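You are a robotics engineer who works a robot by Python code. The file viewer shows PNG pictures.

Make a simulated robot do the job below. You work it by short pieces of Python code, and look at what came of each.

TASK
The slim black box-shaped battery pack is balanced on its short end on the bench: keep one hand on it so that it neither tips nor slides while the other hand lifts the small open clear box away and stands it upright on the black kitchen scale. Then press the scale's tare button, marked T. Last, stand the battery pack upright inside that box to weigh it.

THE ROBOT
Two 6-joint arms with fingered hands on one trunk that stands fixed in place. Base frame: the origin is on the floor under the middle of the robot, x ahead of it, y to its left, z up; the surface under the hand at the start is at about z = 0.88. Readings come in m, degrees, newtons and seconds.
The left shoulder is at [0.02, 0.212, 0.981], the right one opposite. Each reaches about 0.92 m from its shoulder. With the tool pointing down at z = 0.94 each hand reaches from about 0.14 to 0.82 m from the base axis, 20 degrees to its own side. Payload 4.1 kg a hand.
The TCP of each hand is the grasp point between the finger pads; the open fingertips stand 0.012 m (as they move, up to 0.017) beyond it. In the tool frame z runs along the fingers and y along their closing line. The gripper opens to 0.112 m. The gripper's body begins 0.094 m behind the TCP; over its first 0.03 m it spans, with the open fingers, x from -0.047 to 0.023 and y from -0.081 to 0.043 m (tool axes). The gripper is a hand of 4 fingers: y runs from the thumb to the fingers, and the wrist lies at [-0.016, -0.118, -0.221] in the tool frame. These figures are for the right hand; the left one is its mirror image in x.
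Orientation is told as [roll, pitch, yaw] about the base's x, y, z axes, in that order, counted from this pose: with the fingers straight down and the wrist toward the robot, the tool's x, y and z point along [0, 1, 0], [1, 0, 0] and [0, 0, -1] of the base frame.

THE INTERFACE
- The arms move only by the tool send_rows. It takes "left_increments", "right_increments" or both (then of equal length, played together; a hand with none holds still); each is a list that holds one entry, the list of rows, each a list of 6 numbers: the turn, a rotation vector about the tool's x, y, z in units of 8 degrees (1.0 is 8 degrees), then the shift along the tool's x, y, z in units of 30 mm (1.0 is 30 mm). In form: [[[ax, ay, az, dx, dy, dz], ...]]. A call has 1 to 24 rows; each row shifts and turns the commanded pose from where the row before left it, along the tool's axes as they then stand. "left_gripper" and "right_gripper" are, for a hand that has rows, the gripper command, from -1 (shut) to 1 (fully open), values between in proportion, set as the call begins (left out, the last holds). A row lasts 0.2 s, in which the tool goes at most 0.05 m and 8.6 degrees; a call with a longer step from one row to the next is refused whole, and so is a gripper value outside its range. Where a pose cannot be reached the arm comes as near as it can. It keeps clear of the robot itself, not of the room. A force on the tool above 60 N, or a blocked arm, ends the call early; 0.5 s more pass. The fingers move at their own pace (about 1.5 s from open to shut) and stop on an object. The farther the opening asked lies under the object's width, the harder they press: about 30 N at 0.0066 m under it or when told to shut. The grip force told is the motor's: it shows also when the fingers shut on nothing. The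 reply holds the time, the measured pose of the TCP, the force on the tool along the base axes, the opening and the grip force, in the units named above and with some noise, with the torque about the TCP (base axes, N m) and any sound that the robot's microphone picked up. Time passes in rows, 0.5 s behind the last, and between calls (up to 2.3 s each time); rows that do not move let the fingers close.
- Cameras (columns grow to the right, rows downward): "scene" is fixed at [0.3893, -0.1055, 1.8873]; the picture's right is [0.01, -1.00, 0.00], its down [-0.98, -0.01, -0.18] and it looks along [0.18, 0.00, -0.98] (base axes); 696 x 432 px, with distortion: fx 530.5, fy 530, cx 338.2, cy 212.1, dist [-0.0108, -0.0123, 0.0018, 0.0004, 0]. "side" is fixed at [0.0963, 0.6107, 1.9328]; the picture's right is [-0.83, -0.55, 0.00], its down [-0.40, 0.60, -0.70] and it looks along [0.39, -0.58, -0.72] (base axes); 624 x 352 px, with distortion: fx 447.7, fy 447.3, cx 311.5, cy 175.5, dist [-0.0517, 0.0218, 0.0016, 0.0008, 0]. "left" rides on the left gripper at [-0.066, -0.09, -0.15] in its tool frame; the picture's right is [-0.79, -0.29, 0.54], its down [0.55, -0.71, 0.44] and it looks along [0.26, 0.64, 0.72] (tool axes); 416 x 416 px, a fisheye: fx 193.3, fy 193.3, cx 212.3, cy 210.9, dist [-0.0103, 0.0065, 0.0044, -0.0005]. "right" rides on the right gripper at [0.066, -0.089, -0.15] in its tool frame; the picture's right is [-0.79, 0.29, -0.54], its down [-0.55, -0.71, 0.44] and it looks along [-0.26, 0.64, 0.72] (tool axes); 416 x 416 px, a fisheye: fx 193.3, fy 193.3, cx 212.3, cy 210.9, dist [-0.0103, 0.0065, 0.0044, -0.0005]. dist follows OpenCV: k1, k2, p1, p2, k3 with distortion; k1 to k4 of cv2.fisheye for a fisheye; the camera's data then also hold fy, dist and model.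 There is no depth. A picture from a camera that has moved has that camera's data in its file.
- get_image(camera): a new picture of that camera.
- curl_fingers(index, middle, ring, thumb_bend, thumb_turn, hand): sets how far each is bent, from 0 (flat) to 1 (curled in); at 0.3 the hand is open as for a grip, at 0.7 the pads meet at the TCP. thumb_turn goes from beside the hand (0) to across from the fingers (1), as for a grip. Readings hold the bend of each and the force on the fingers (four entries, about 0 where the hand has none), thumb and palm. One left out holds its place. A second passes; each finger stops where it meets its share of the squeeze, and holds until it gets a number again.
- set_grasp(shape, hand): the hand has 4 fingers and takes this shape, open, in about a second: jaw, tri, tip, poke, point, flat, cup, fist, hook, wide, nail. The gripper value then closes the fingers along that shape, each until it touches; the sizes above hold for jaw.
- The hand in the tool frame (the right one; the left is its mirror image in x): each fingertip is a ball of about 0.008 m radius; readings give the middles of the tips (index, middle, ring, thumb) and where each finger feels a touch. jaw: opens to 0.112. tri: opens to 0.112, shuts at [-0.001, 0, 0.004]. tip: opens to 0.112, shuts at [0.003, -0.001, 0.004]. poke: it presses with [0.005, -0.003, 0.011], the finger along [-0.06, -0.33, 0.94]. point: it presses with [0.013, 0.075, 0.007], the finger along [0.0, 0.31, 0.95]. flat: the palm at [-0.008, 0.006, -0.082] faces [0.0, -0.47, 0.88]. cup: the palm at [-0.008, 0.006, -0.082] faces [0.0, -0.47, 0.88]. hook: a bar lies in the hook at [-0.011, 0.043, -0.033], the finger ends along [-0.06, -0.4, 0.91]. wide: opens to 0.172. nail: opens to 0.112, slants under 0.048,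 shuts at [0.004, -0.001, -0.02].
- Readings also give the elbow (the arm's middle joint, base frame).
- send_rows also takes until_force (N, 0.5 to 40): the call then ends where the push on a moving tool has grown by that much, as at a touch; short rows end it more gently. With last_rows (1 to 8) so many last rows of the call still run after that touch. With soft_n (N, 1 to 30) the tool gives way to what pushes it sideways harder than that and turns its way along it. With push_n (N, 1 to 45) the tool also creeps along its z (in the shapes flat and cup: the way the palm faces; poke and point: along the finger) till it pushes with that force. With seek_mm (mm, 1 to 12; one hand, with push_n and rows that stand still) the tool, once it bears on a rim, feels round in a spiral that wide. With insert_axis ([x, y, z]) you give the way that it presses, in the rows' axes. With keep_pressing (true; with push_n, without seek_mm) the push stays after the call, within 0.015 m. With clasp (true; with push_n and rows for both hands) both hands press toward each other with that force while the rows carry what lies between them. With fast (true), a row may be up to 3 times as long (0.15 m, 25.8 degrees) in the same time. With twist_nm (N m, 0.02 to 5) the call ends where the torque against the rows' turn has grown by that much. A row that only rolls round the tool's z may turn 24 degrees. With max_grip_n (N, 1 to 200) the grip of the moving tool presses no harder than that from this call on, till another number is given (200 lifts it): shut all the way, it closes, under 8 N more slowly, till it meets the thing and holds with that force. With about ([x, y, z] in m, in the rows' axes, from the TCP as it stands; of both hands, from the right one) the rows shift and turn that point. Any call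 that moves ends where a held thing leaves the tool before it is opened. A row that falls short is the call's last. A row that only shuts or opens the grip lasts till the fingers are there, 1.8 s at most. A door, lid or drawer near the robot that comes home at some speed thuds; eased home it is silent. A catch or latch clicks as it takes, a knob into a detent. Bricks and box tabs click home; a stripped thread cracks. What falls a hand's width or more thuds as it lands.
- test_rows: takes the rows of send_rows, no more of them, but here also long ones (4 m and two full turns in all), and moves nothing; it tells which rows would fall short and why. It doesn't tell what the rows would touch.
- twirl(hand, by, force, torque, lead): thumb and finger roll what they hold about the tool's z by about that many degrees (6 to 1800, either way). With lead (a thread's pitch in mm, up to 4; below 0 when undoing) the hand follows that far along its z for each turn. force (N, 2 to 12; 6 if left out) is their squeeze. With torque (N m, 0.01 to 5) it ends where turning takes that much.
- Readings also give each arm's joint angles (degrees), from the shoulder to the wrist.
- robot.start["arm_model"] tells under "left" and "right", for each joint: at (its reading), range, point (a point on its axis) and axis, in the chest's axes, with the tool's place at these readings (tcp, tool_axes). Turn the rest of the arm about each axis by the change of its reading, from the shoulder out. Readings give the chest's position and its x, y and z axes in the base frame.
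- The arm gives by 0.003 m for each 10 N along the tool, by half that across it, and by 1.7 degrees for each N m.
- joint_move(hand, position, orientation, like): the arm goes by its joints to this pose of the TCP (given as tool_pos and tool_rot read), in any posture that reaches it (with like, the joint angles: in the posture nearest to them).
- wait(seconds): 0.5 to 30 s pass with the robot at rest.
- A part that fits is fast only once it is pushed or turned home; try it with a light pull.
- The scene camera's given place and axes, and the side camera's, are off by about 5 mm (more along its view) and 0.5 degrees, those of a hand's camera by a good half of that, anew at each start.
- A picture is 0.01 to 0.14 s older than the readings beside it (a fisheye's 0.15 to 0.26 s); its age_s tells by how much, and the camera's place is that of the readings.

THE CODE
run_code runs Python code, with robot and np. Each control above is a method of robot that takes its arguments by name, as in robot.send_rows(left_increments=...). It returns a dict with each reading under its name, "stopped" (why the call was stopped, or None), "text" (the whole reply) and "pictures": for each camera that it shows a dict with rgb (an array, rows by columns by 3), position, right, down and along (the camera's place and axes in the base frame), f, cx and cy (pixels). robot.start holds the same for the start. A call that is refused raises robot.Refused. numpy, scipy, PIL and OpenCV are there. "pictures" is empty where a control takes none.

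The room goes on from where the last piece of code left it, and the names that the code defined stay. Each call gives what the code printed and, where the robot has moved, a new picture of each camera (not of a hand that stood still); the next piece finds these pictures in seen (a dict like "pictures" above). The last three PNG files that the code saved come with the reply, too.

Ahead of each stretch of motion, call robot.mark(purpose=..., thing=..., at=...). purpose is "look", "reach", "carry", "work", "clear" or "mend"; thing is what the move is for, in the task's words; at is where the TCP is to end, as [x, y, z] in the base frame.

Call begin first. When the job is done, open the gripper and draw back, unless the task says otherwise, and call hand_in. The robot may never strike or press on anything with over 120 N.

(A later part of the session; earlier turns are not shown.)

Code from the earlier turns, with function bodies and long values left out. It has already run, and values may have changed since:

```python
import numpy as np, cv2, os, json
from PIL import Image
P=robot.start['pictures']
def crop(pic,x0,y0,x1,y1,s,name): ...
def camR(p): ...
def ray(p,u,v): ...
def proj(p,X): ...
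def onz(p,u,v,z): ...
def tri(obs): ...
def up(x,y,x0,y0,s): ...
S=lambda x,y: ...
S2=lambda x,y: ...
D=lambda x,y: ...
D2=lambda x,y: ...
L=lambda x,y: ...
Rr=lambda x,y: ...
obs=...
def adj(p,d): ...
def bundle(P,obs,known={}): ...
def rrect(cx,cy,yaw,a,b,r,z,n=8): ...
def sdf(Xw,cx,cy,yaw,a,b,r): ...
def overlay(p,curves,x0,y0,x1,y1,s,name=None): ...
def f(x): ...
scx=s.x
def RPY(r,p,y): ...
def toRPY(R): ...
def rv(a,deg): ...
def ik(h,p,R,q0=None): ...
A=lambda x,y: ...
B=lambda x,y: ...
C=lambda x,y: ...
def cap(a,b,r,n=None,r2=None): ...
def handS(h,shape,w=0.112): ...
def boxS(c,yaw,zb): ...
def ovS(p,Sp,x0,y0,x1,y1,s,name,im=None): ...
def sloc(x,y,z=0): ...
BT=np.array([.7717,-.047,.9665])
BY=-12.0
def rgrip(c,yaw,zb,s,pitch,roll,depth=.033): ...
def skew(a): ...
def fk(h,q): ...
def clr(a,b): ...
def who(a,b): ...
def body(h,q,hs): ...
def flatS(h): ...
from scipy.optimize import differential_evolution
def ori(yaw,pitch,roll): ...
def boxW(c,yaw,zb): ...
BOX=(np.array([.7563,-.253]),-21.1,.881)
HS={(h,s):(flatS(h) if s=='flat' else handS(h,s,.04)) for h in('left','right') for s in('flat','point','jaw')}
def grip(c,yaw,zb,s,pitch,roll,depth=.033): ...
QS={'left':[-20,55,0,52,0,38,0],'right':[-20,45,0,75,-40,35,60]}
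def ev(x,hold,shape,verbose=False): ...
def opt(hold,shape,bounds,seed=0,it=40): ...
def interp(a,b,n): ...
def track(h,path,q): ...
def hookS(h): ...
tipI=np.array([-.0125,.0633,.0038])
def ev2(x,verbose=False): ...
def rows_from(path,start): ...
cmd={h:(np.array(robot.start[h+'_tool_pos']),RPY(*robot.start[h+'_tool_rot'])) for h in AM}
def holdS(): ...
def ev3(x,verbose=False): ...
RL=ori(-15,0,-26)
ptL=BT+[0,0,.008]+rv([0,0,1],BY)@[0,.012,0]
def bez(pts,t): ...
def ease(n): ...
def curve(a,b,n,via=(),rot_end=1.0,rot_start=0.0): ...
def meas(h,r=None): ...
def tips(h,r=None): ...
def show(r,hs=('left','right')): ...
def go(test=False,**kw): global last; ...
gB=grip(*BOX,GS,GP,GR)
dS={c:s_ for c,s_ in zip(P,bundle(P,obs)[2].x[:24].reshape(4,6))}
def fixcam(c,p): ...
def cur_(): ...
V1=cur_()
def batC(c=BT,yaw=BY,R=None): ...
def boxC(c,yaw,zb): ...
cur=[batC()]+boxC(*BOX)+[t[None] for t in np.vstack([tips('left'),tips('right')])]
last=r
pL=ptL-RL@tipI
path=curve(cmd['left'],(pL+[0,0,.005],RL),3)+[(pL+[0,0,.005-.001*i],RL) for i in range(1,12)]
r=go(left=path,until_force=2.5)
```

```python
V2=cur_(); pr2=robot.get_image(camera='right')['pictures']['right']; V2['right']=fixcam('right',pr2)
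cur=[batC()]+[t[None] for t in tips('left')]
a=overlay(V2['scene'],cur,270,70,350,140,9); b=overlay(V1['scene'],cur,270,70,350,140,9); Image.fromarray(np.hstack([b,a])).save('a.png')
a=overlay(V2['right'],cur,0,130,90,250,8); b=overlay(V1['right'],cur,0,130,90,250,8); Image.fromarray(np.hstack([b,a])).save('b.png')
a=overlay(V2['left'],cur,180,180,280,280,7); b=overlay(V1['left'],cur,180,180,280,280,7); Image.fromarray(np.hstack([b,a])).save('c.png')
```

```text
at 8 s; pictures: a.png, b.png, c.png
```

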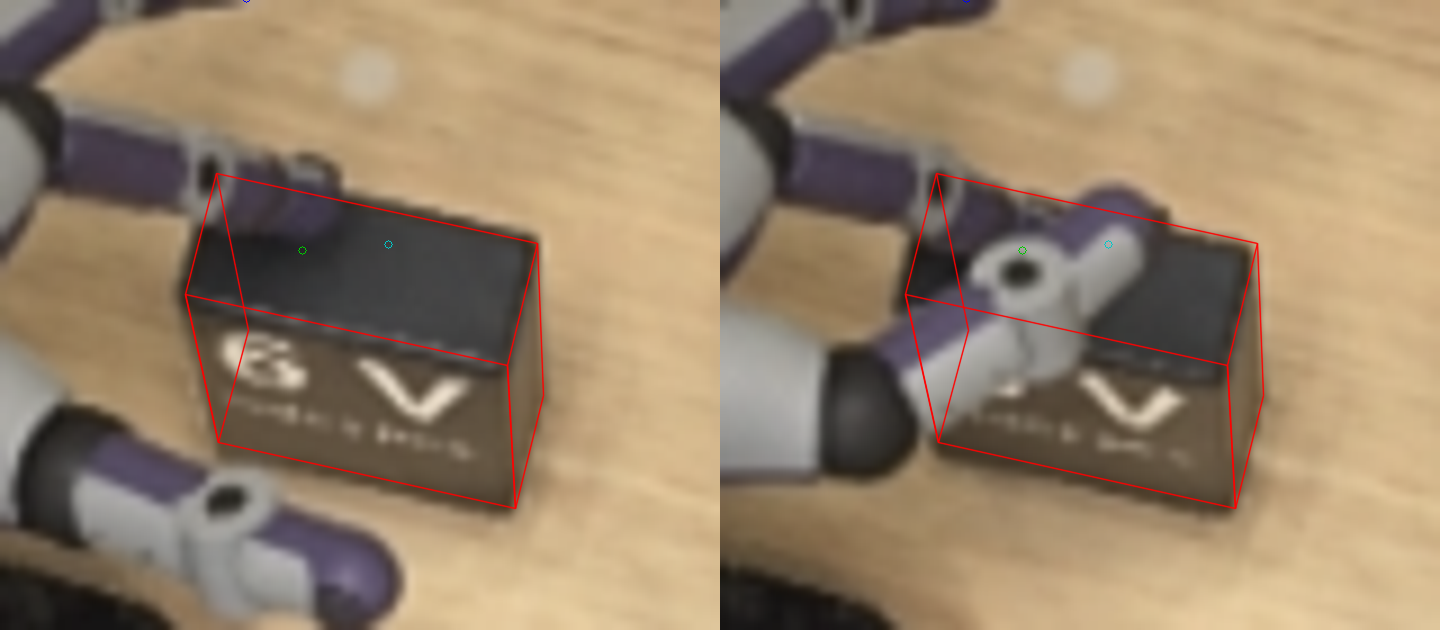

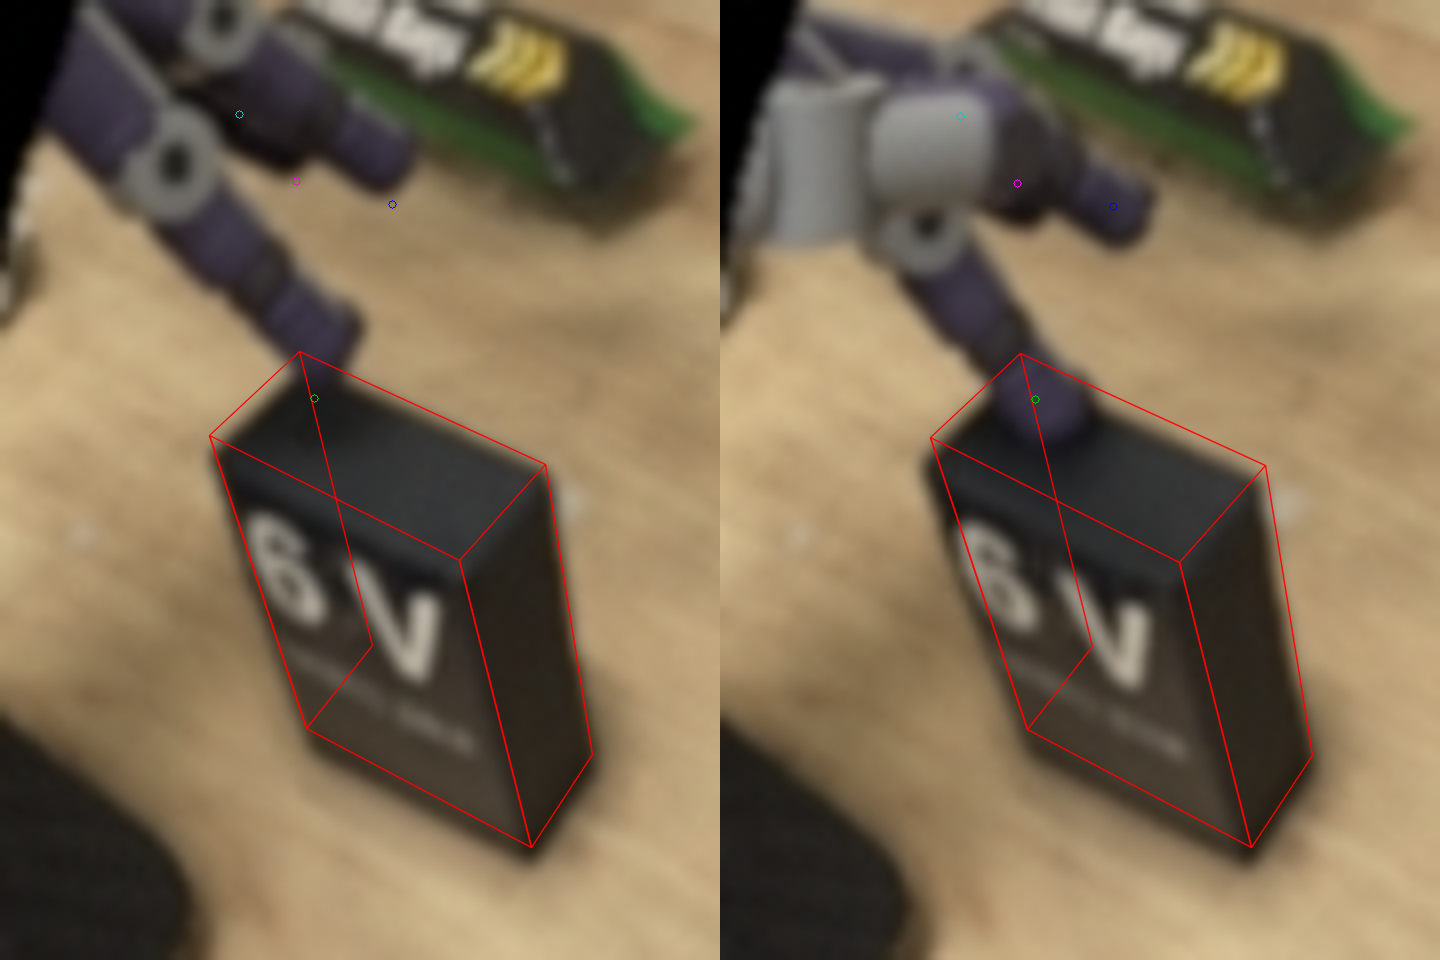

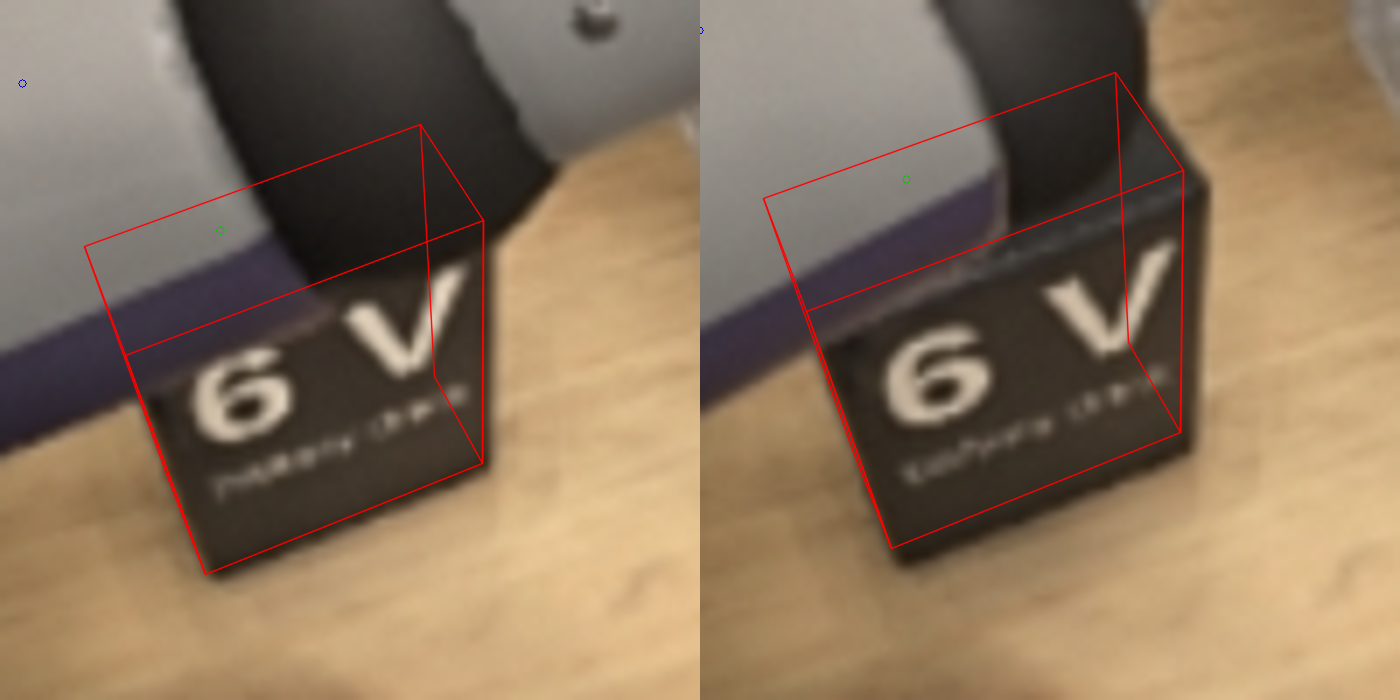

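```python
cmd['left']=(pL+[0,0,-.001],RL)
nB=rv([0,0,1],BY)[:,0]
gB=(gB[0]+rv([0,0,1],BOX[1])@[-.002,0,0],gB[1])
pl=curve(cmd['left'],(cmd['left'][0]+.0022*nB,RL),4); pl+=[pl[-1]]*4
pr_=curve(cmd['right'],gB,5); pr_+=[pr_[-1]]*3
robot.mark(purpose='reach',thing='clear box',at=gB[0].round(3).tolist())
r=go(left=pl,right=pr_)
print(tips('left').round(4),r['left_fingertips'][0],tips('right').round(4))
def batcheck(name='a.png'):
    ps=fixcam('scene',robot.get_image(camera='scene')['pictures']['scene'])
    cur=[batC()]
    a=overlay(ps,cur,270,70,350,140,9); b=overlay(V1['scene'],cur,270,70,350,140,9); Image.fromarray(np.hstack([b,a])).save(name)
batcheck()
```

```text
t 9.7 stopped: None
  left [0.7188, -0.0097, 0.9732] [-26.1, 0.0, -15.1] F [1.1, 0.0, 1.1] [0.04, 0.1, 2.32] M [-0.03, -0.03, -0.01] w 0.0732 0.8 ff [1.1, 0.0, 0.0, 0.1, 0.0, 0.1] bend [0.27, 0.08, 0.05, 0.85, 0.19] q [-18.6, 61.2, 0.0, 35.9, 3.9, 50.6, 5.3]
  right [0.6937, -0.2624, 0.9646] [12.0, -10.0, -21.0] F [0.1, -0.1, -0.2] [-0.32, -0.07, 0.27] M [0.0, 0.0, 0.04] w 0.0578 0.0 ff [0.0, 0.0, 0.0, 0.0, 0.0, 0.0] bend [0.49, 0.49, 0.49, 0.49, 1.0] q [-0.3, 32.9, 0.0, 98.4, -97.5, 19.6, 103.9]
   ["left joints allow a turn about the tool's z of: [20.0, -30.0]", "right joints allow a turn about the tool's z of: [80.0, -20.0]", 'left_touch: [[-0.0098, 0.0679, 0.0071], -, -, -]']
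[[ 0.7822 -0.0393  0.9781]
 [ 0.8246 -0.0242  0.9779]
 [ 0.8287  0.005   0.9758]
 [ 0.7415 -0.0593  1.0537]] [-0.013, 0.0689, 0.0009] [[ 0.7305 -0.2657  0.9684]
 [ 0.7242 -0.2855  0.9658]
 [ 0.7191 -0.3058  0.9642]
 [ 0.6597 -0.2491  0.9552]]
at 10 s; pictures: scene, right, side, a.png
```

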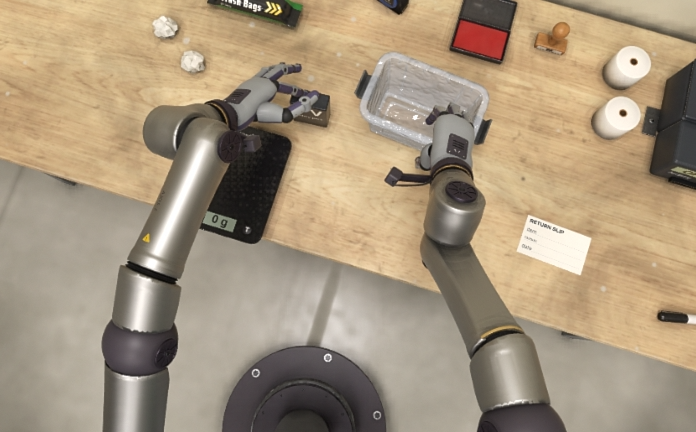

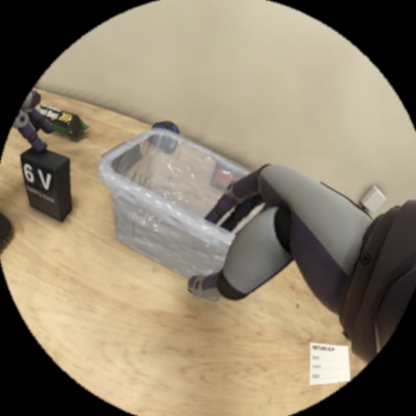

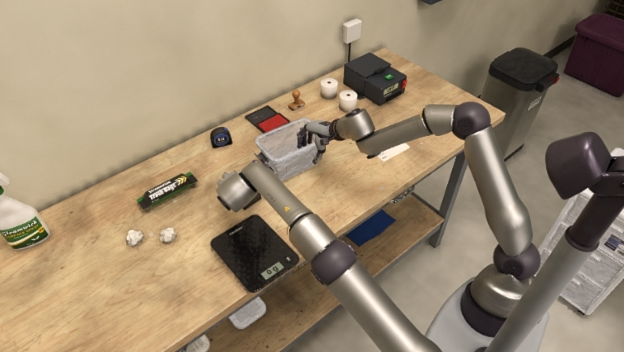

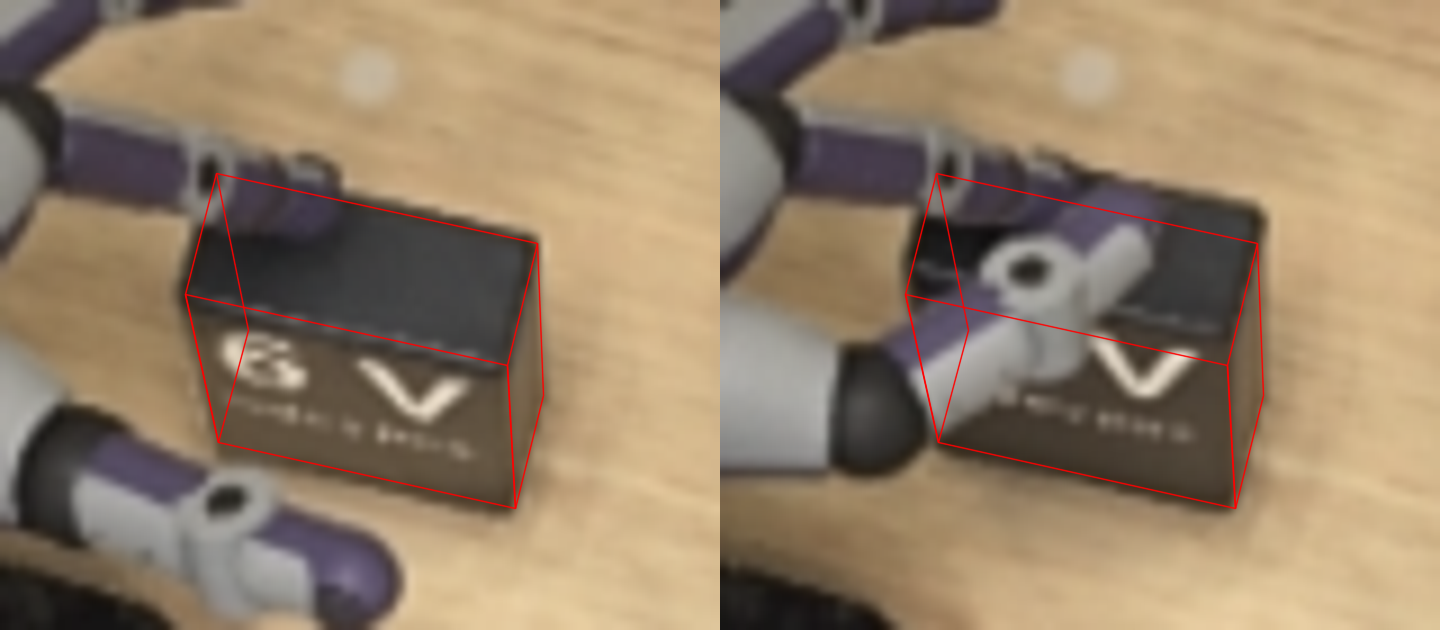

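```python
r=robot.wait(seconds=0.5); last=r; show(r,['left']); print(tips('left')[0].round(4),r['left_fingertips'][0])
batcheck()
```

```text
t 10.4 stopped: None
  left [0.7192, -0.0097, 0.9759] [-26.2, -0.5, -15.0] F [1.5, -1.0, 4.8] [1.02, -0.43, 3.74] M [-0.11, -0.25, -0.01] w 0.0725 2.1 ff [4.2, 0.0, 0.0, 0.1, 0.0, 0.0] bend [0.34, 0.08, 0.05, 0.85, 0.17] q [-18.6, 61.0, 0.0, 36.0, 4.0, 50.2, 5.2]
   ['left_touch: [[-0.0082, 0.063, 0.0109], -, -, -]']
[ 0.7709 -0.0365  0.9759] [-0.011, 0.0569, 0.006]
at 10 s; pictures: scene, side, a.png
```

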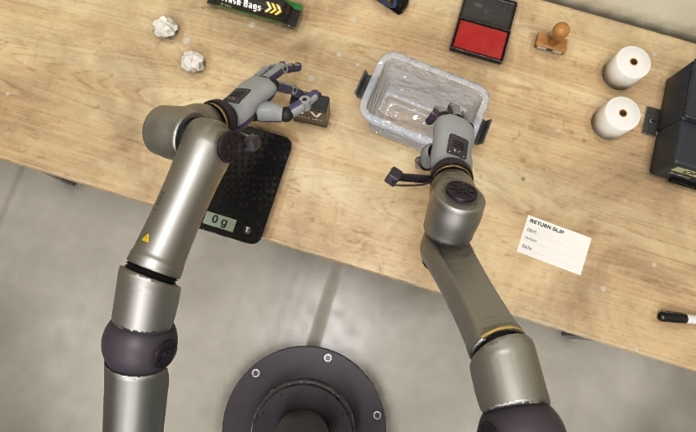

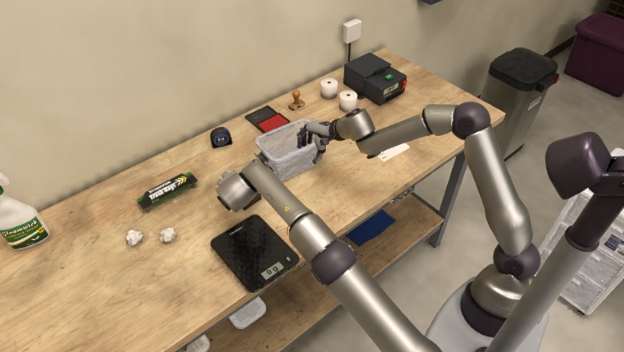

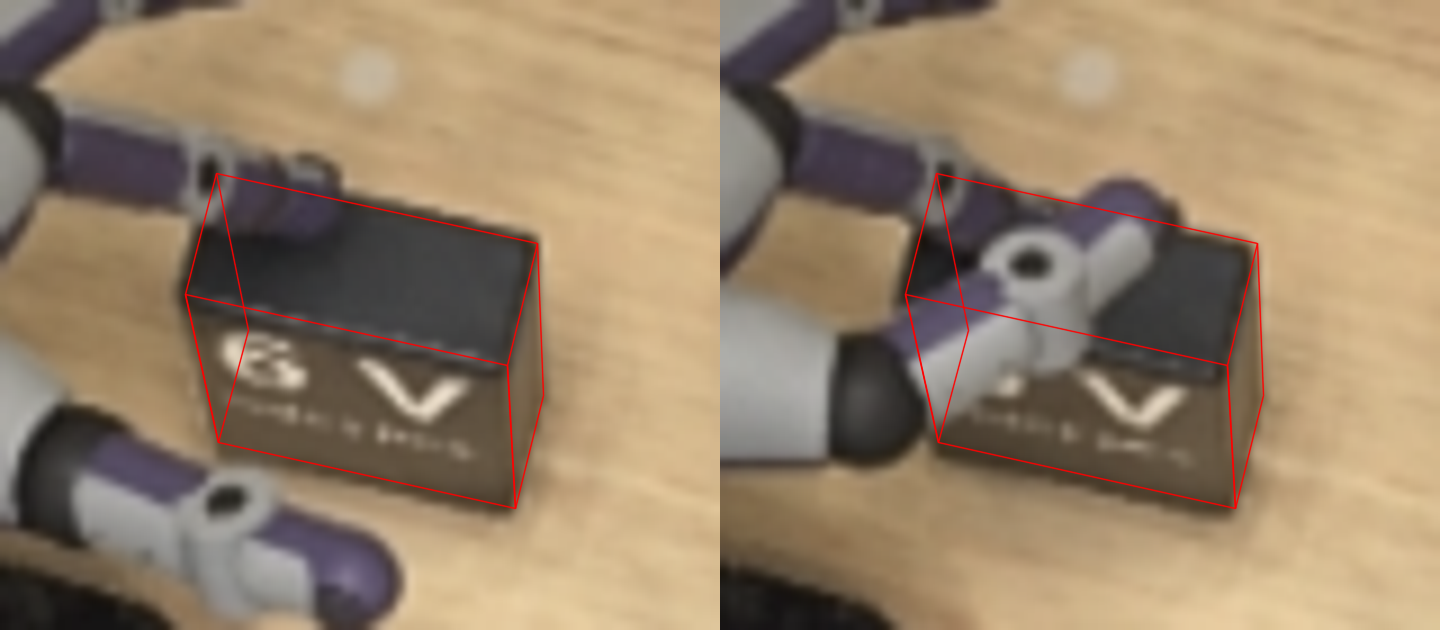

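```python
for i in range(3):
    r=robot.wait(seconds=0.5); last=r
    print(r['time_s'],r['left_bend'],r['left_finger forces'][0],r['left_grasp_force'],r['left_mean force'],tips('left')[0].round(4),r['left_fingertips'][0],r['left_fingertips'][3])
    if abs(r['left_bend'][0]-.34)>.025: break
batcheck()
```

```text
11.0 [0.34, 0.08, 0.05, 0.85, 0.17] 4.8 2.3 [1.65, -0.4, 4.23] [ 0.7707 -0.0361  0.9765] [-0.0108, 0.0564, 0.0058] [-0.0738, 0.0351, -0.0529]
11.5 [0.3, 0.08, 0.05, 0.85, 0.17] 1.4 1.0 [0.6, -0.44, 2.96] [ 0.7773 -0.0369  0.977 ] [-0.0113, 0.0649, 0.0019] [-0.0738, 0.0351, -0.0529]
at 12 s; pictures: scene, side, a.png
```

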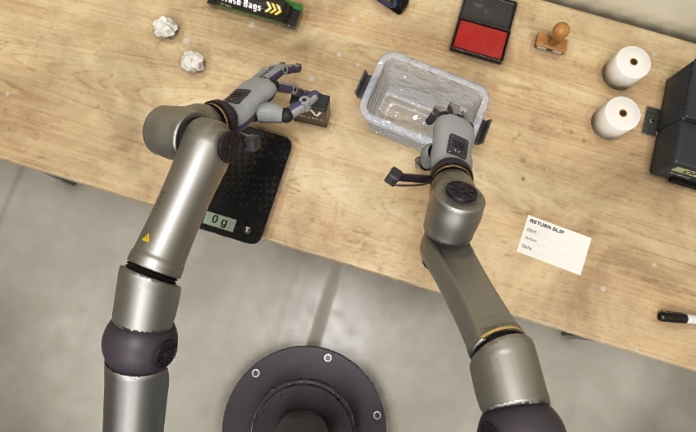

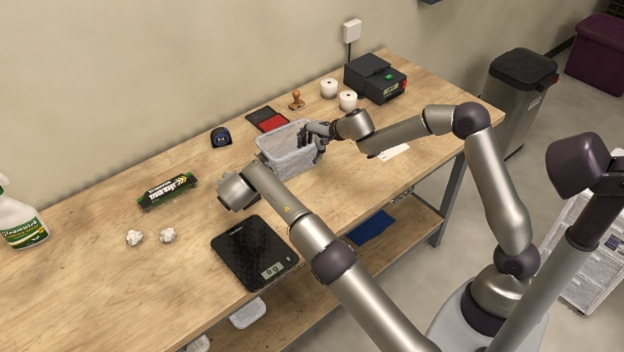

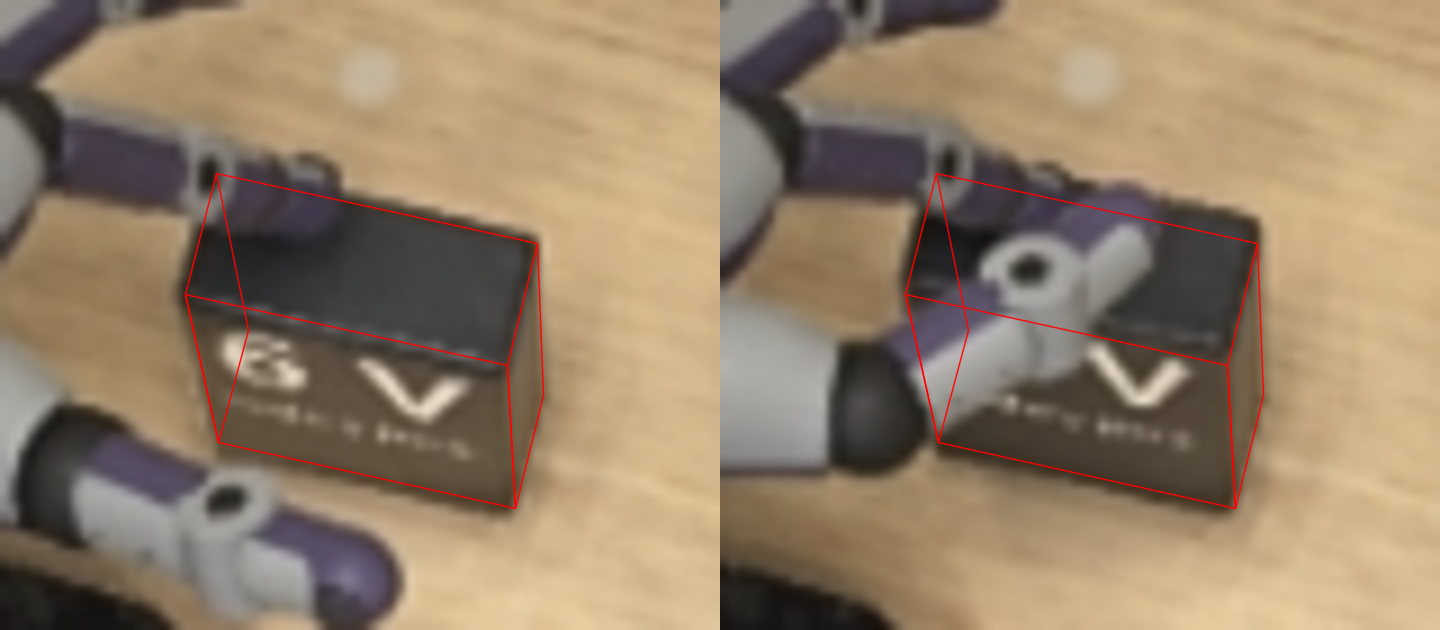

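```python
def baseS():
    s=[cap([-.016,-.118,-.221],[-.016,-.070,-.157],.041),cap([-.016,-.06,-.143],[-.016,-.05,-.135],.033)]
    for x in(.004,-.013,-.031): s.append(cap([x,-.045,-.125],[x,.027,-.090],.019))
    s.append(cap([.02,-.075,-.16],[.06,-.093,-.158],.009)); s.append(np.array([[.066,-.096,-.158,.021]])); return s
def mir(s): s=np.vstack(s); s[:,0]*=-1; return s
idx=[cap([.009,.032,-.085],[.008,.014,-.037],.011),cap([.008,.014,-.037],[.005,0,.003],.010,r2=.008)]
POKE=mir(baseS()+idx+sum([[cap([x,.036,-.08],[x,.015,-.03],.012),cap([x,.015,-.03],[x,-.02,-.05],.011)] for x in(-.012,-.036)],[])+[cap([.012,-.033,-.105],[.004,-.046,-.054],.018,r2=.014),cap([.004,-.046,-.054],[-.005,-.015,-.025],.011)])
FING=mir(baseS()+[cap([.009,.032,-.085],[.008,.02,-.036],.011),cap([.008,.02,-.036],[.007,.008,.004],.010,r2=.008)]+[cap([-.012,.038,-.08],[-.011,.106,-.01],.011),cap([-.034,.033,-.083],[-.037,.102,-.021],.011),cap([.012,-.033,-.105],[.055,-.018,-.08],.018,r2=.014),cap([.055,-.018,-.08],[.074,.035,-.053],.011)])
def ev4(x,HSh,tip,verbose=False):
    yaw,pitch,roll,off,xc,byaw=x; s,gr,gp=.028,12,10
    R=ori(yaw,pitch,roll); pt=BT+[0,0,.009]+rv([0,0,1],BY)@[0,off,0]; p=pt-R@tip
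    q,e=ik('left',p,R,QS['left'])
    if e>1e-3: return .1+e
    LB=body('left',q,HSh); pen=max(0,33-q[3])*.002
    out=[]; qr=[-38,41,0,102,-87,39,116]
    for dx,dy,zb in((0,0,.903),(-.012,-.04,.908),(-.03,-.09,.91)):
        c=sloc(xc+dx,dy); pg,Rg=grip(c,byaw,zb,s,gp,gr); qr,e=ik('right',pg,Rg,qr); RB=body('right',qr,HS['right','jaw'])
        out+=[clr(LB,boxW(c,byaw,zb)),clr(LB,RB)]
        if verbose and dy==0: print(qr.round(),who(LB,boxW(c,byaw,zb)),who(LB,RB))
    if verbose: print(np.round(x,3),np.round(out,3),round(pen,3),q.round())
    return -min(out)+pen
X4={}
for n,HSh,tip in(('poke',POKE,np.array([-.005,0,.003])),('fing',FING,np.array([-.007,.008,.004]))):
    r=differential_evolution(ev4,[(-60,15),(-15,30),(-45,10),(-.02,.02),(0.002,.025),(-15,15)],args=(HSh,tip),popsize=6,maxiter=50,seed=2,polish=False,tol=0); print(n); ev4(r.x,HSh,tip,True); X4[n]=r.x
```

```text
poke
[ -27.   35.    0.  107. -101.   14.  105.] (np.float64(0.005), array([0.714, 0.048, 1.06 , 0.033]), array([0.715, 0.043, 1.016, 0.006])) (np.float64(0.006), array([0.493, 0.118, 1.156, 0.041]), array([0.464, 0.06 , 1.137, 0.021]))
[-11.162  15.3   -34.816  -0.014   0.002  12.881] [0.005 0.006 0.005 0.024 0.025 0.062] 0.0 [-18.  65.   0.  35.  19.  32.  -6.]
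fing
[-26.  35.   0. 106. -99.  12. 101.] (np.float64(0.019), array([0.716, 0.072, 1.073, 0.033]), array([0.711, 0.066, 1.016, 0.006])) (np.float64(0.019), array([0.492, 0.125, 1.165, 0.041]), array([0.466, 0.054, 1.137, 0.021]))
[-10.332  10.556 -28.986   0.02    0.002  14.974] [0.019 0.019 0.024 0.036 0.042 0.077] 0.0 [-18.  65.   0.  33.   7.  38.   3.]
at 12 s; pictures: none, as the robot has not moved
```

```python
def cgrip(c,yaw,zb,rel,pitch,roll,depth=.033):
    Rb=rv([0,0,1],yaw); a=np.radians(rel)
    return np.r_[c[:2],zb]+Rb@[-.042-.013*np.cos(a),-.077-.013*np.sin(a),.118-depth],ori(yaw+rel,pitch,roll)
def ev5(x,HSh,tip,mode,verbose=False):
    yaw,pitch,roll,off,xc,byaw,u,gr,gp=x
    R=ori(yaw,pitch,roll); pt=BT+[0,0,.009]+rv([0,0,1],BY)@[0,off,0]; p=pt-R@tip
    q,e=ik('left',p,R,QS['left'])
    if e>1e-3: return .1+e
    LB=body('left',q,HSh); pen=max(0,33-q[3])*.002
    out=[]; qr=[-25,40,0,90,-30,30,40] if mode=='c' else [-38,41,0,102,-100,30,120]
    for dx,dy,zb in((0,0,.903),(-.012,-.04,.908),(-.03,-.09,.91)):
        c=sloc(xc+dx,dy)
        if mode=='c': pg,Rg=cgrip(c,byaw,zb,30+20*u,gp,gr)
        else: pg,Rg=grip(c,byaw,zb,.086-.045-.045*np.tan(np.radians(gr)),gp,gr)
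        qr,e=ik('right',pg,Rg,qr); RB=body('right',qr,HS['right','jaw']); pen+=e+max(0,abs(qr[6])-160)*.002+max(0,abs(qr[4])-152)*.002
        out+=[clr(LB,boxW(c,byaw,zb)),clr(LB,RB)]
        if verbose and dy==0: print(qr.round(),who(LB,boxW(c,byaw,zb)),who(LB,RB))
    if verbose: print(np.round(x,3),np.round(out,3),round(pen,3),q.round())
    return -min(out)+pen
X5={}
for mode,b in(('c',[(0,1),(-5,15),(5,15)]),('w',[(0,1),(10,45),(5,18)])):
    a=(POKE,np.array([-.005,0,.003]),mode)
    r=differential_evolution(ev5,[(-60,15),(-15,30),(-45,10),(-.02,.02),(0.002,.025),(-35,15)]+b,args=a,popsize=5,maxiter=60,seed=2,polish=False,tol=0); print(mode); ev5(r.x,*a,True); X5[mode]=r.x
```

```text
c
[-27.  30.   0. 110. -55.   5.  54.] (np.float64(0.034), array([0.725, 0.002, 1.019, 0.014]), array([0.677, 0.027, 1.016, 0.006])) (np.float64(0.034), array([0.598, 0.056, 1.163, 0.038]), array([0.578, 0.026, 1.079, 0.019]))
[-12.086  12.075 -17.958   0.02    0.003 -24.167   0.908  14.681   8.49 ] [0.034 0.034 0.034 0.052 0.035 0.091] 0.0 [-21.  66.   0.  33.  -9.  37.  10.]
w
[-20.  38.   0. 108. -62. -19.  78.] (np.float64(0.015), array([0.73 , 0.029, 1.054, 0.019]), array([0.72 , 0.028, 1.016, 0.006])) (np.float64(0.012), array([0.5  , 0.06 , 1.162, 0.04 ]), array([ 0.485, -0.005,  1.131,  0.021]))
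[ 10.249  -1.798 -33.824  -0.014   0.003  14.671   0.265  43.381   9.113] [0.015 0.012 0.012 0.033 0.033 0.059] 0.0 [-24.  66.   0.  36. -17.  40.  48.]
at 12 s; pictures: none, as the robot has not moved
```

```python
def cgrip(c,yaw,zb,rel,pitch,roll,depth=.033,out=.011):
    Rb=rv([0,0,1],yaw); a=np.radians(rel)
    return np.r_[c[:2],zb]+Rb@[-.041-out*np.cos(a),-.076-out*np.sin(a),.118-depth],ori(yaw+rel,pitch,roll)
qnow=last['right_joint angles']
for rel,gp,gr in((60,5,0),(60,8,0),(60,8,-6),(55,5,0),(50,5,0),(60,2,0),(60,8,6)):
    g=cgrip(*BOX,rel,gp,gr); mid=cgrip(np.array([.63,-.14]),-19,.91,rel,gp,gr); pl=cgrip(sloc(.012,0),-17,.903,rel,gp,gr)
    qs,es=track('right',interp(cmd['right'],g,8)+interp(g,mid,8)+interp(mid,pl,10),qnow)
    print(rel,gp,gr,es.max().round(4),np.abs(np.diff(qs,axis=0)).max().round(),'minq6',qs[:8,5].min().round(),qs[8:,5].min().round(),qs[[7,15,25]].round().tolist())
tipP=np.array([-.005,0,.003])
def ev6(x,verbose=False):
    yaw,pitch,roll,off=x
    R=ori(yaw,pitch,roll); pt=BT+[0,0,.009]+rv([0,0,1],BY)@[0,off,0]; p=pt-R@tipP
    q,e=ik('left',p,R,QS['left'])
    if e>1e-3: return .1+e
    LB=body('left',q,POKE); pen=max(0,38-q[3])*.002
    out=[min(clr(LB,b_),clr(LB,RB_)) for b_,RB_ in CAR]
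    if verbose: print(np.round(x,3),np.round(out,3),q.round()); [print(who(LB,b_),who(LB,RB_)) for b_,RB_ in CAR]
    return -min(out)+pen
CAR=[]; qr=qs[-1]
for dx,dy,zb in((0,0,.903),(-.012,-.04,.908),(-.025,-.09,.91),(-.03,-.14,.91)):
    c=sloc(.008+dx,dy); qr,e=ik('right',*cgrip(c,-18,zb,60,5,0),qr); CAR.append((boxW(c,-18,zb),body('right',qr,HS['right','jaw'])))
r=differential_evolution(ev6,[(-45,15),(-5,30),(-40,10),(-.012,.014)],popsize=8,maxiter=40,seed=2,polish=False,tol=0); ev6(r.x,True); x6=r.x
```

```text
60 5 0 0.0 46.0 minq6 11.0 24.0 [[6.0, 46.0, 0.0, 43.0, 13.0, 60.0, -55.0], [-6.0, 22.0, 0.0, 91.0, 10.0, 36.0, -47.0], [-30.0, 36.0, 0.0, 90.0, -13.0, 24.0, -8.0]]
60 8 0 0.0 51.0 minq6 10.0 19.0 [[7.0, 45.0, 0.0, 47.0, 17.0, 57.0, -58.0], [-5.0, 21.0, 0.0, 93.0, 15.0, 34.0, -52.0], [-29.0, 35.0, 0.0, 93.0, -12.0, 19.0, -9.0]]
60 8 -6 0.0 42.0 minq6 10.0 13.0 [[6.0, 41.0, 0.0, 57.0, 14.0, 47.0, -59.0], [-8.0, 19.0, 0.0, 99.0, 8.0, 25.0, -47.0], [-30.0, 33.0, 0.0, 102.0, -44.0, 13.0, 19.0]]
55 5 0 0.0 41.0 minq6 12.0 21.0 [[5.0, 44.0, 0.0, 50.0, 11.0, 53.0, -49.0], [-8.0, 21.0, 0.0, 95.0, 5.0, 31.0, -38.0], [-31.0, 35.0, 0.0, 94.0, -26.0, 21.0, 9.0]]
50 5 0 0.0 34.0 minq6 12.0 18.0 [[4.0, 41.0, 0.0, 56.0, 7.0, 47.0, -43.0], [-9.0, 19.0, 0.0, 100.0, -3.0, 26.0, -26.0], [-31.0, 34.0, 0.0, 99.0, -41.0, 19.0, 28.0]]
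60 2 0 0.0 41.0 minq6 13.0 29.0 [[5.0, 48.0, 0.0, 39.0, 10.0, 64.0, -52.0], [-7.0, 23.0, 0.0, 90.0, 6.0, 38.0, -42.0], [-30.0, 37.0, 0.0, 86.0, -13.0, 29.0, -8.0]]
60 8 6 0.0 51.0 minq6 10.0 26.0 [[9.0, 50.0, 0.0, 34.0, 20.0, 68.0, -55.0], [-2.0, 24.0, 0.0, 87.0, 21.0, 41.0, -55.0], [-27.0, 36.0, 0.0, 86.0, 4.0, 26.0, -23.0]]
[ -6.943  11.307 -27.357   0.014] [0.022 0.022 0.023 0.034] [-20.  64.   0.  38.  -2.  32.  12.]
(np.float64(0.022), array([0.723, 0.   , 1.016, 0.014]), array([0.682, 0.01 , 1.016, 0.006])) (np.float64(0.022), array([0.622, 0.066, 1.152, 0.043]), array([0.585, 0.043, 1.08 , 0.019]))
(np.float64(0.022), array([0.714, 0.057, 1.076, 0.033]), array([0.69 , 0.065, 1.021, 0.006])) (np.float64(0.038), array([0.65 , 0.002, 1.124, 0.021]), array([ 0.586, -0.018,  1.085,  0.019]))
(np.float64(0.023), array([0.692, 0.07 , 1.092, 0.041]), array([0.68 , 0.07 , 1.023, 0.006])) (np.float64(0.077), array([0.65 , 0.002, 1.124, 0.021]), array([ 0.56 , -0.063,  1.087,  0.019]))
(np.float64(0.034), array([0.692, 0.07 , 1.092, 0.041]), array([0.658, 0.043, 1.023, 0.006])) (np.float64(0.119), array([0.65 , 0.002, 1.124, 0.021]), array([ 0.538, -0.088,  1.078,  0.011]))
at 12 s; pictures: none, as the robot has not moved
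```

```python
def densify(P_,step=.003):
    o=[P_[0]]
    for a,b in zip(P_[:-1],P_[1:]):
        n=max(1,int(np.ceil(np.linalg.norm(b-a)/step))); o+=list(np.linspace(a,b,n+1)[1:])
    return np.array(o)
def ring(a,b,r,z): return densify(rrect(0,0,0,a,b,r,z,n=5)[::6])
FINE=np.vstack([ring(.046+.011*z/.117,.08+.012*z/.117,.014,z) for z in np.arange(0.0,.118,.0065)]+[ring(.063,.0985,.02,.117),ring(.069,.105,.026,.116),ring(.069,.105,.026,.108)]+[densify(np.array([[-.03,s_*y,z],[.03,s_*y,z]])) for s_ in(1,-1) for y,z in((.105,.095),(.115,.09),(.122,.098),(.128,.108))])
def fineW(c,yaw,zb): return np.c_[FINE@rv([0,0,1],yaw).T+[c[0],c[1],zb],np.full(len(FINE),.001)]
def jawS(w):
    s=baseS(); t=w/0.112; y=w/2+.008
    for M,Pp,T in(([.009,.032,-.085],[.011,.02+.031*t,-.036],[.007+.005*t,y,.004]),([-.012,.038,-.08],[-.012,.038+.033*t,-.028-.006*t],[-.011,y,.004]),([-.034,.033,-.083],[-.036,.032+.033*t,-.032-.004*t],[-.029-.005*t,y+.001,0])):
        s+= [cap(M,Pp,.011),cap(Pp,T,.010,r2=.008)]
    tI=[0,-.024-.032*t,-.013]
    s+=[cap([.012,-.033,-.105],[.003,-.045,-.052],.018,r2=.013),cap([.003,-.045,-.052],tI,.011),cap(tI,[0,-y,.003],.010,r2=.008)]
    return np.vstack(s)
def place(hs,pose): return np.c_[hs[:,:3]@pose[1].T+pose[0],hs[:,3]]
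REL,GP,GR=55,6,2
gC=cgrip(*BOX,REL,GP,GR,out=.009); FB=fineW(*BOX); Rb=rv([0,0,1],BOX[1])
print('now',clr(place(jawS(.058),cmd['right']),FB).round(4))
for w in(.058,.066,.075):
  for out in(.004,.009,.013):
    g=cgrip(*BOX,REL,GP,GR,out=out); print(w,out,who(place(jawS(w),g),FB))
a=cmd['right']
def swing(a,b,via,n):
    ea=toRPY(a[1]); eb=toRPY(b[1]); out=[]
    for t in ease(n):
        e=ea+(eb-ea)*t; e[1]+=5*np.sin(np.pi*t); e[0]-=3*np.sin(np.pi*t)
        out.append((bez([a[0],via,b[0]],t),RPY(*e)))
    return out
for vx,vy in((-.056,-.06),(-.054,-.07),(-.056,-.05)):
    via=np.r_[BOX[0],.97]+Rb@[vx,vy,0]
    pr_=swing(a,gC,via,12); qs,es=track('right',pr_,qnow)
    print([float(clr(place(jawS(.066),p),FB).round(3)) for p in pr_],np.abs(np.diff(qs,axis=0)).max().round(),qs[:,5].min().round(),qs[-1].round())
```

```text
now 0.0098
0.058 0.004 (np.float64(0.007), array([ 0.651, -0.336,  0.982,  0.011]), array([ 0.667, -0.326,  0.989,  0.001]))
0.058 0.009 (np.float64(0.01), array([ 0.732, -0.319,  0.969,  0.008]), array([ 0.726, -0.336,  0.966,  0.001]))
0.058 0.013 (np.float64(0.006), array([ 0.729, -0.321,  0.969,  0.008]), array([ 0.723, -0.335,  0.966,  0.001]))
0.066 0.004 (np.float64(0.009), array([ 0.65 , -0.337,  0.982,  0.011]), array([ 0.667, -0.326,  0.989,  0.001]))
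0.066 0.009 (np.float64(0.012), array([ 0.706, -0.287,  1.006,  0.011]), array([ 0.685, -0.28 ,  0.998,  0.001]))
0.066 0.013 (np.float64(0.009), array([ 0.732, -0.32 ,  0.969,  0.008]), array([ 0.726, -0.336,  0.966,  0.001]))
0.075 0.004 (np.float64(0.011), array([ 0.647, -0.338,  0.99 ,  0.011]), array([ 0.665, -0.324,  0.989,  0.001]))
0.075 0.009 (np.float64(0.013), array([ 0.708, -0.286,  1.006,  0.011]), array([ 0.686, -0.277,  0.998,  0.001]))
0.075 0.013 (np.float64(0.011), array([ 0.705, -0.288,  1.006,  0.011]), array([ 0.685, -0.28 ,  0.998,  0.001]))
[0.01, 0.009, 0.009, 0.01, 0.01, 0.012, 0.01, 0.008, 0.01, 0.011, 0.013, 0.012] 24.0 18.0 [  6.  45.   0.  47.  13.  56. -50.]
[0.009, 0.008, 0.006, 0.006, 0.006, 0.007, 0.008, 0.009, 0.01, 0.011, 0.012, 0.012] 25.0 18.0 [  6.  45.   0.  47.  13.  56. -50.]
[0.01, 0.011, 0.012, 0.013, 0.015, 0.012, 0.009, 0.007, 0.008, 0.01, 0.012, 0.012] 24.0 18.0 [  6.  45.   0.  47.  13.  56. -50.]
at 12 s; pictures: none, as the robot has not moved
```

```python
RP=ori(-10,11.5,-23); ptP=BT+[0,0,.009]+rv([0,0,1],BY)@[0,.011,0]; pP=ptP-RP@tipP
print(ik('left',pP,RP,QS['left'])[0].round())
RP1=ori(-10,13.5,-23); P1=(pP+[-.008,.002,.034],RP1)
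c0=cmd['left']; l1=(c0[0]+[-.0005,0,.004],c0[1]); l2=(c0[0]+[-.003,0,.011],c0[1])
pl=[l1,l2]+curve(l2,P1,8,via=[l2[0]+[0,0,.02]]); pl+=[pl[-1]]*4
qs,es=track('left',pl,last['left_joint angles']); print(qs[:,3].round(),es.max())
print(np.array([p+R@np.array([-.0125,.0633,.0038]) for p,R in pl[:10]]).round(3))
via=np.r_[BOX[0],.97]+Rb@[-.056,-.058,0]
pr_=swing(cmd['right'],gC,via,14)
go(test=True,left=pl,right=pr_)
```

```text
[-21.  66.   0.  34.  -4.  36.  11.]
[36. 37. 39. 42. 45. 47. 46. 44. 41. 39. 39. 39. 39. 39.] 1.1749987688099502e-05
[[ 0.776 -0.036  0.978]
 [ 0.773 -0.036  0.984]
 [ 0.774 -0.035  0.988]
 [ 0.775 -0.035  0.993]
 [ 0.779 -0.036  1.001]
 [ 0.787 -0.038  1.008]
 [ 0.797 -0.042  1.015]
 [ 0.809 -0.046  1.021]
 [ 0.819 -0.05   1.025]
 [ 0.825 -0.052  1.026]]
every row is in reach
left fingertips at the last pose, as now bent (base frame): [[0.822, -0.053, 1.027], [0.869, -0.034, 1.043], [0.871, -0.005, 1.04], [0.774, -0.079, 1.096]]
right fingertips at the last pose, as now bent (base frame): [[0.708, -0.288, 0.964], [0.72, -0.304, 0.964], [0.733, -0.321, 0.967], [0.652, -0.336, 0.958]]
at 12 s; pictures: scene, side
```

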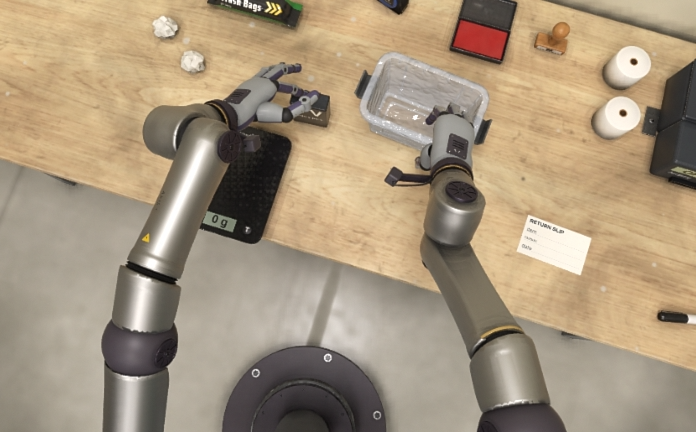

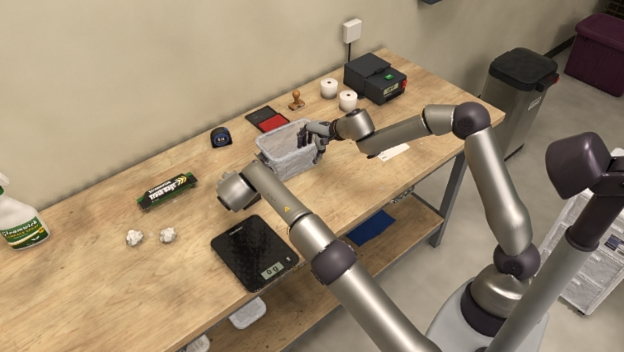

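```python
l1=(c0[0]+[-.0015,0,.008],c0[1]); l2=(c0[0]+[-.004,0,.016],c0[1])
pl=[l1,l2]+curve(l2,P1,8,via=[l2[0]+[0,0,.016]]); pl+=[pl[-1]]*4
robot.mark(purpose='mend',thing='battery pack (change the unsteady hold); right hand to the clear box corner',at=P1[0].round(3).tolist())
r=go(left=pl,right=pr_,right_gripper=0.2)
if not r['stopped']:
    r=robot.set_grasp(shape='poke',hand='left'); last=r; show(r); print(r['left_fingertips'],tips('left').round(4))
batcheck()
```

```text
t 14.9 stopped: None
  left [0.7659, -0.0307, 1.0117] [-23.3, -13.7, -9.8] F [-0.7, -0.1, 0.5] None M [0.0, -0.01, -0.02] w 0.0728 0.0 ff [0.1, 0.0, 0.1, 0.0, 0.1, 0.0] bend [0.3, 0.08, 0.05, 0.85, 0.17] q [-21.7, 60.6, 0.0, 39.2, -5.4, 33.9, 11.8]
  right [0.6847, -0.3151, 0.9638] [2.0, -6.2, 33.9] F [0.4, 0.5, -0.1] None M [-0.02, 0.0, 0.01] w 0.0662 0.0 ff [0.0, 0.0, 0.1, 0.0, 0.1, 0.0] bend [0.46, 0.46, 0.46, 0.47, 1.0] q [6.3, 45.0, 0.0, 47.3, 13.3, 55.4, -50.2]
   ["left joints allow a turn about the tool's z of: [20.0, -30.0]", "right joints allow a turn about the tool's z of: [30.0, -10.0]"]
t 16.5 stopped: None
  left [0.7659, -0.0307, 1.0116] [-23.3, -13.7, -9.8] F [-0.8, 0.2, 0.6] None M [-0.02, -0.05, 0.0] w 0.0 0.1 ff [0.0, 0.0, 0.0, 0.0, 0.0, 0.0] bend [0.71, 0.86, 0.9, 1.0, 0.94] q [-21.7, 60.6, 0.0, 39.3, -5.4, 33.9, 11.8]
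  right [0.6845, -0.3154, 0.9637] [1.9, -6.1, 33.6] F [0.4, 0.3, 0.8] None M [0.0, 0.01, -0.01] w 0.0662 0.1 ff [0.0, 0.0, 0.0, 0.0, 0.0, 0.1] bend [0.46, 0.46, 0.46, 0.47, 1.0] q [6.3, 45.0, 0.0, 47.3, 13.2, 55.4, -50.1]
[[-0.0064, 0.0013, 0.0051], [0.0106, -0.0112, -0.0258], [0.0279, -0.0179, -0.0396], [-0.0117, -0.0004, -0.0409]] [[ 0.7663 -0.0388  1.0098]
 [ 0.754  -0.0084  1.0279]
 [ 0.7499  0.014   1.032 ]
 [ 0.7566 -0.0236  1.0525]]
at 16 s; pictures: scene, right, left, side, a.png
```

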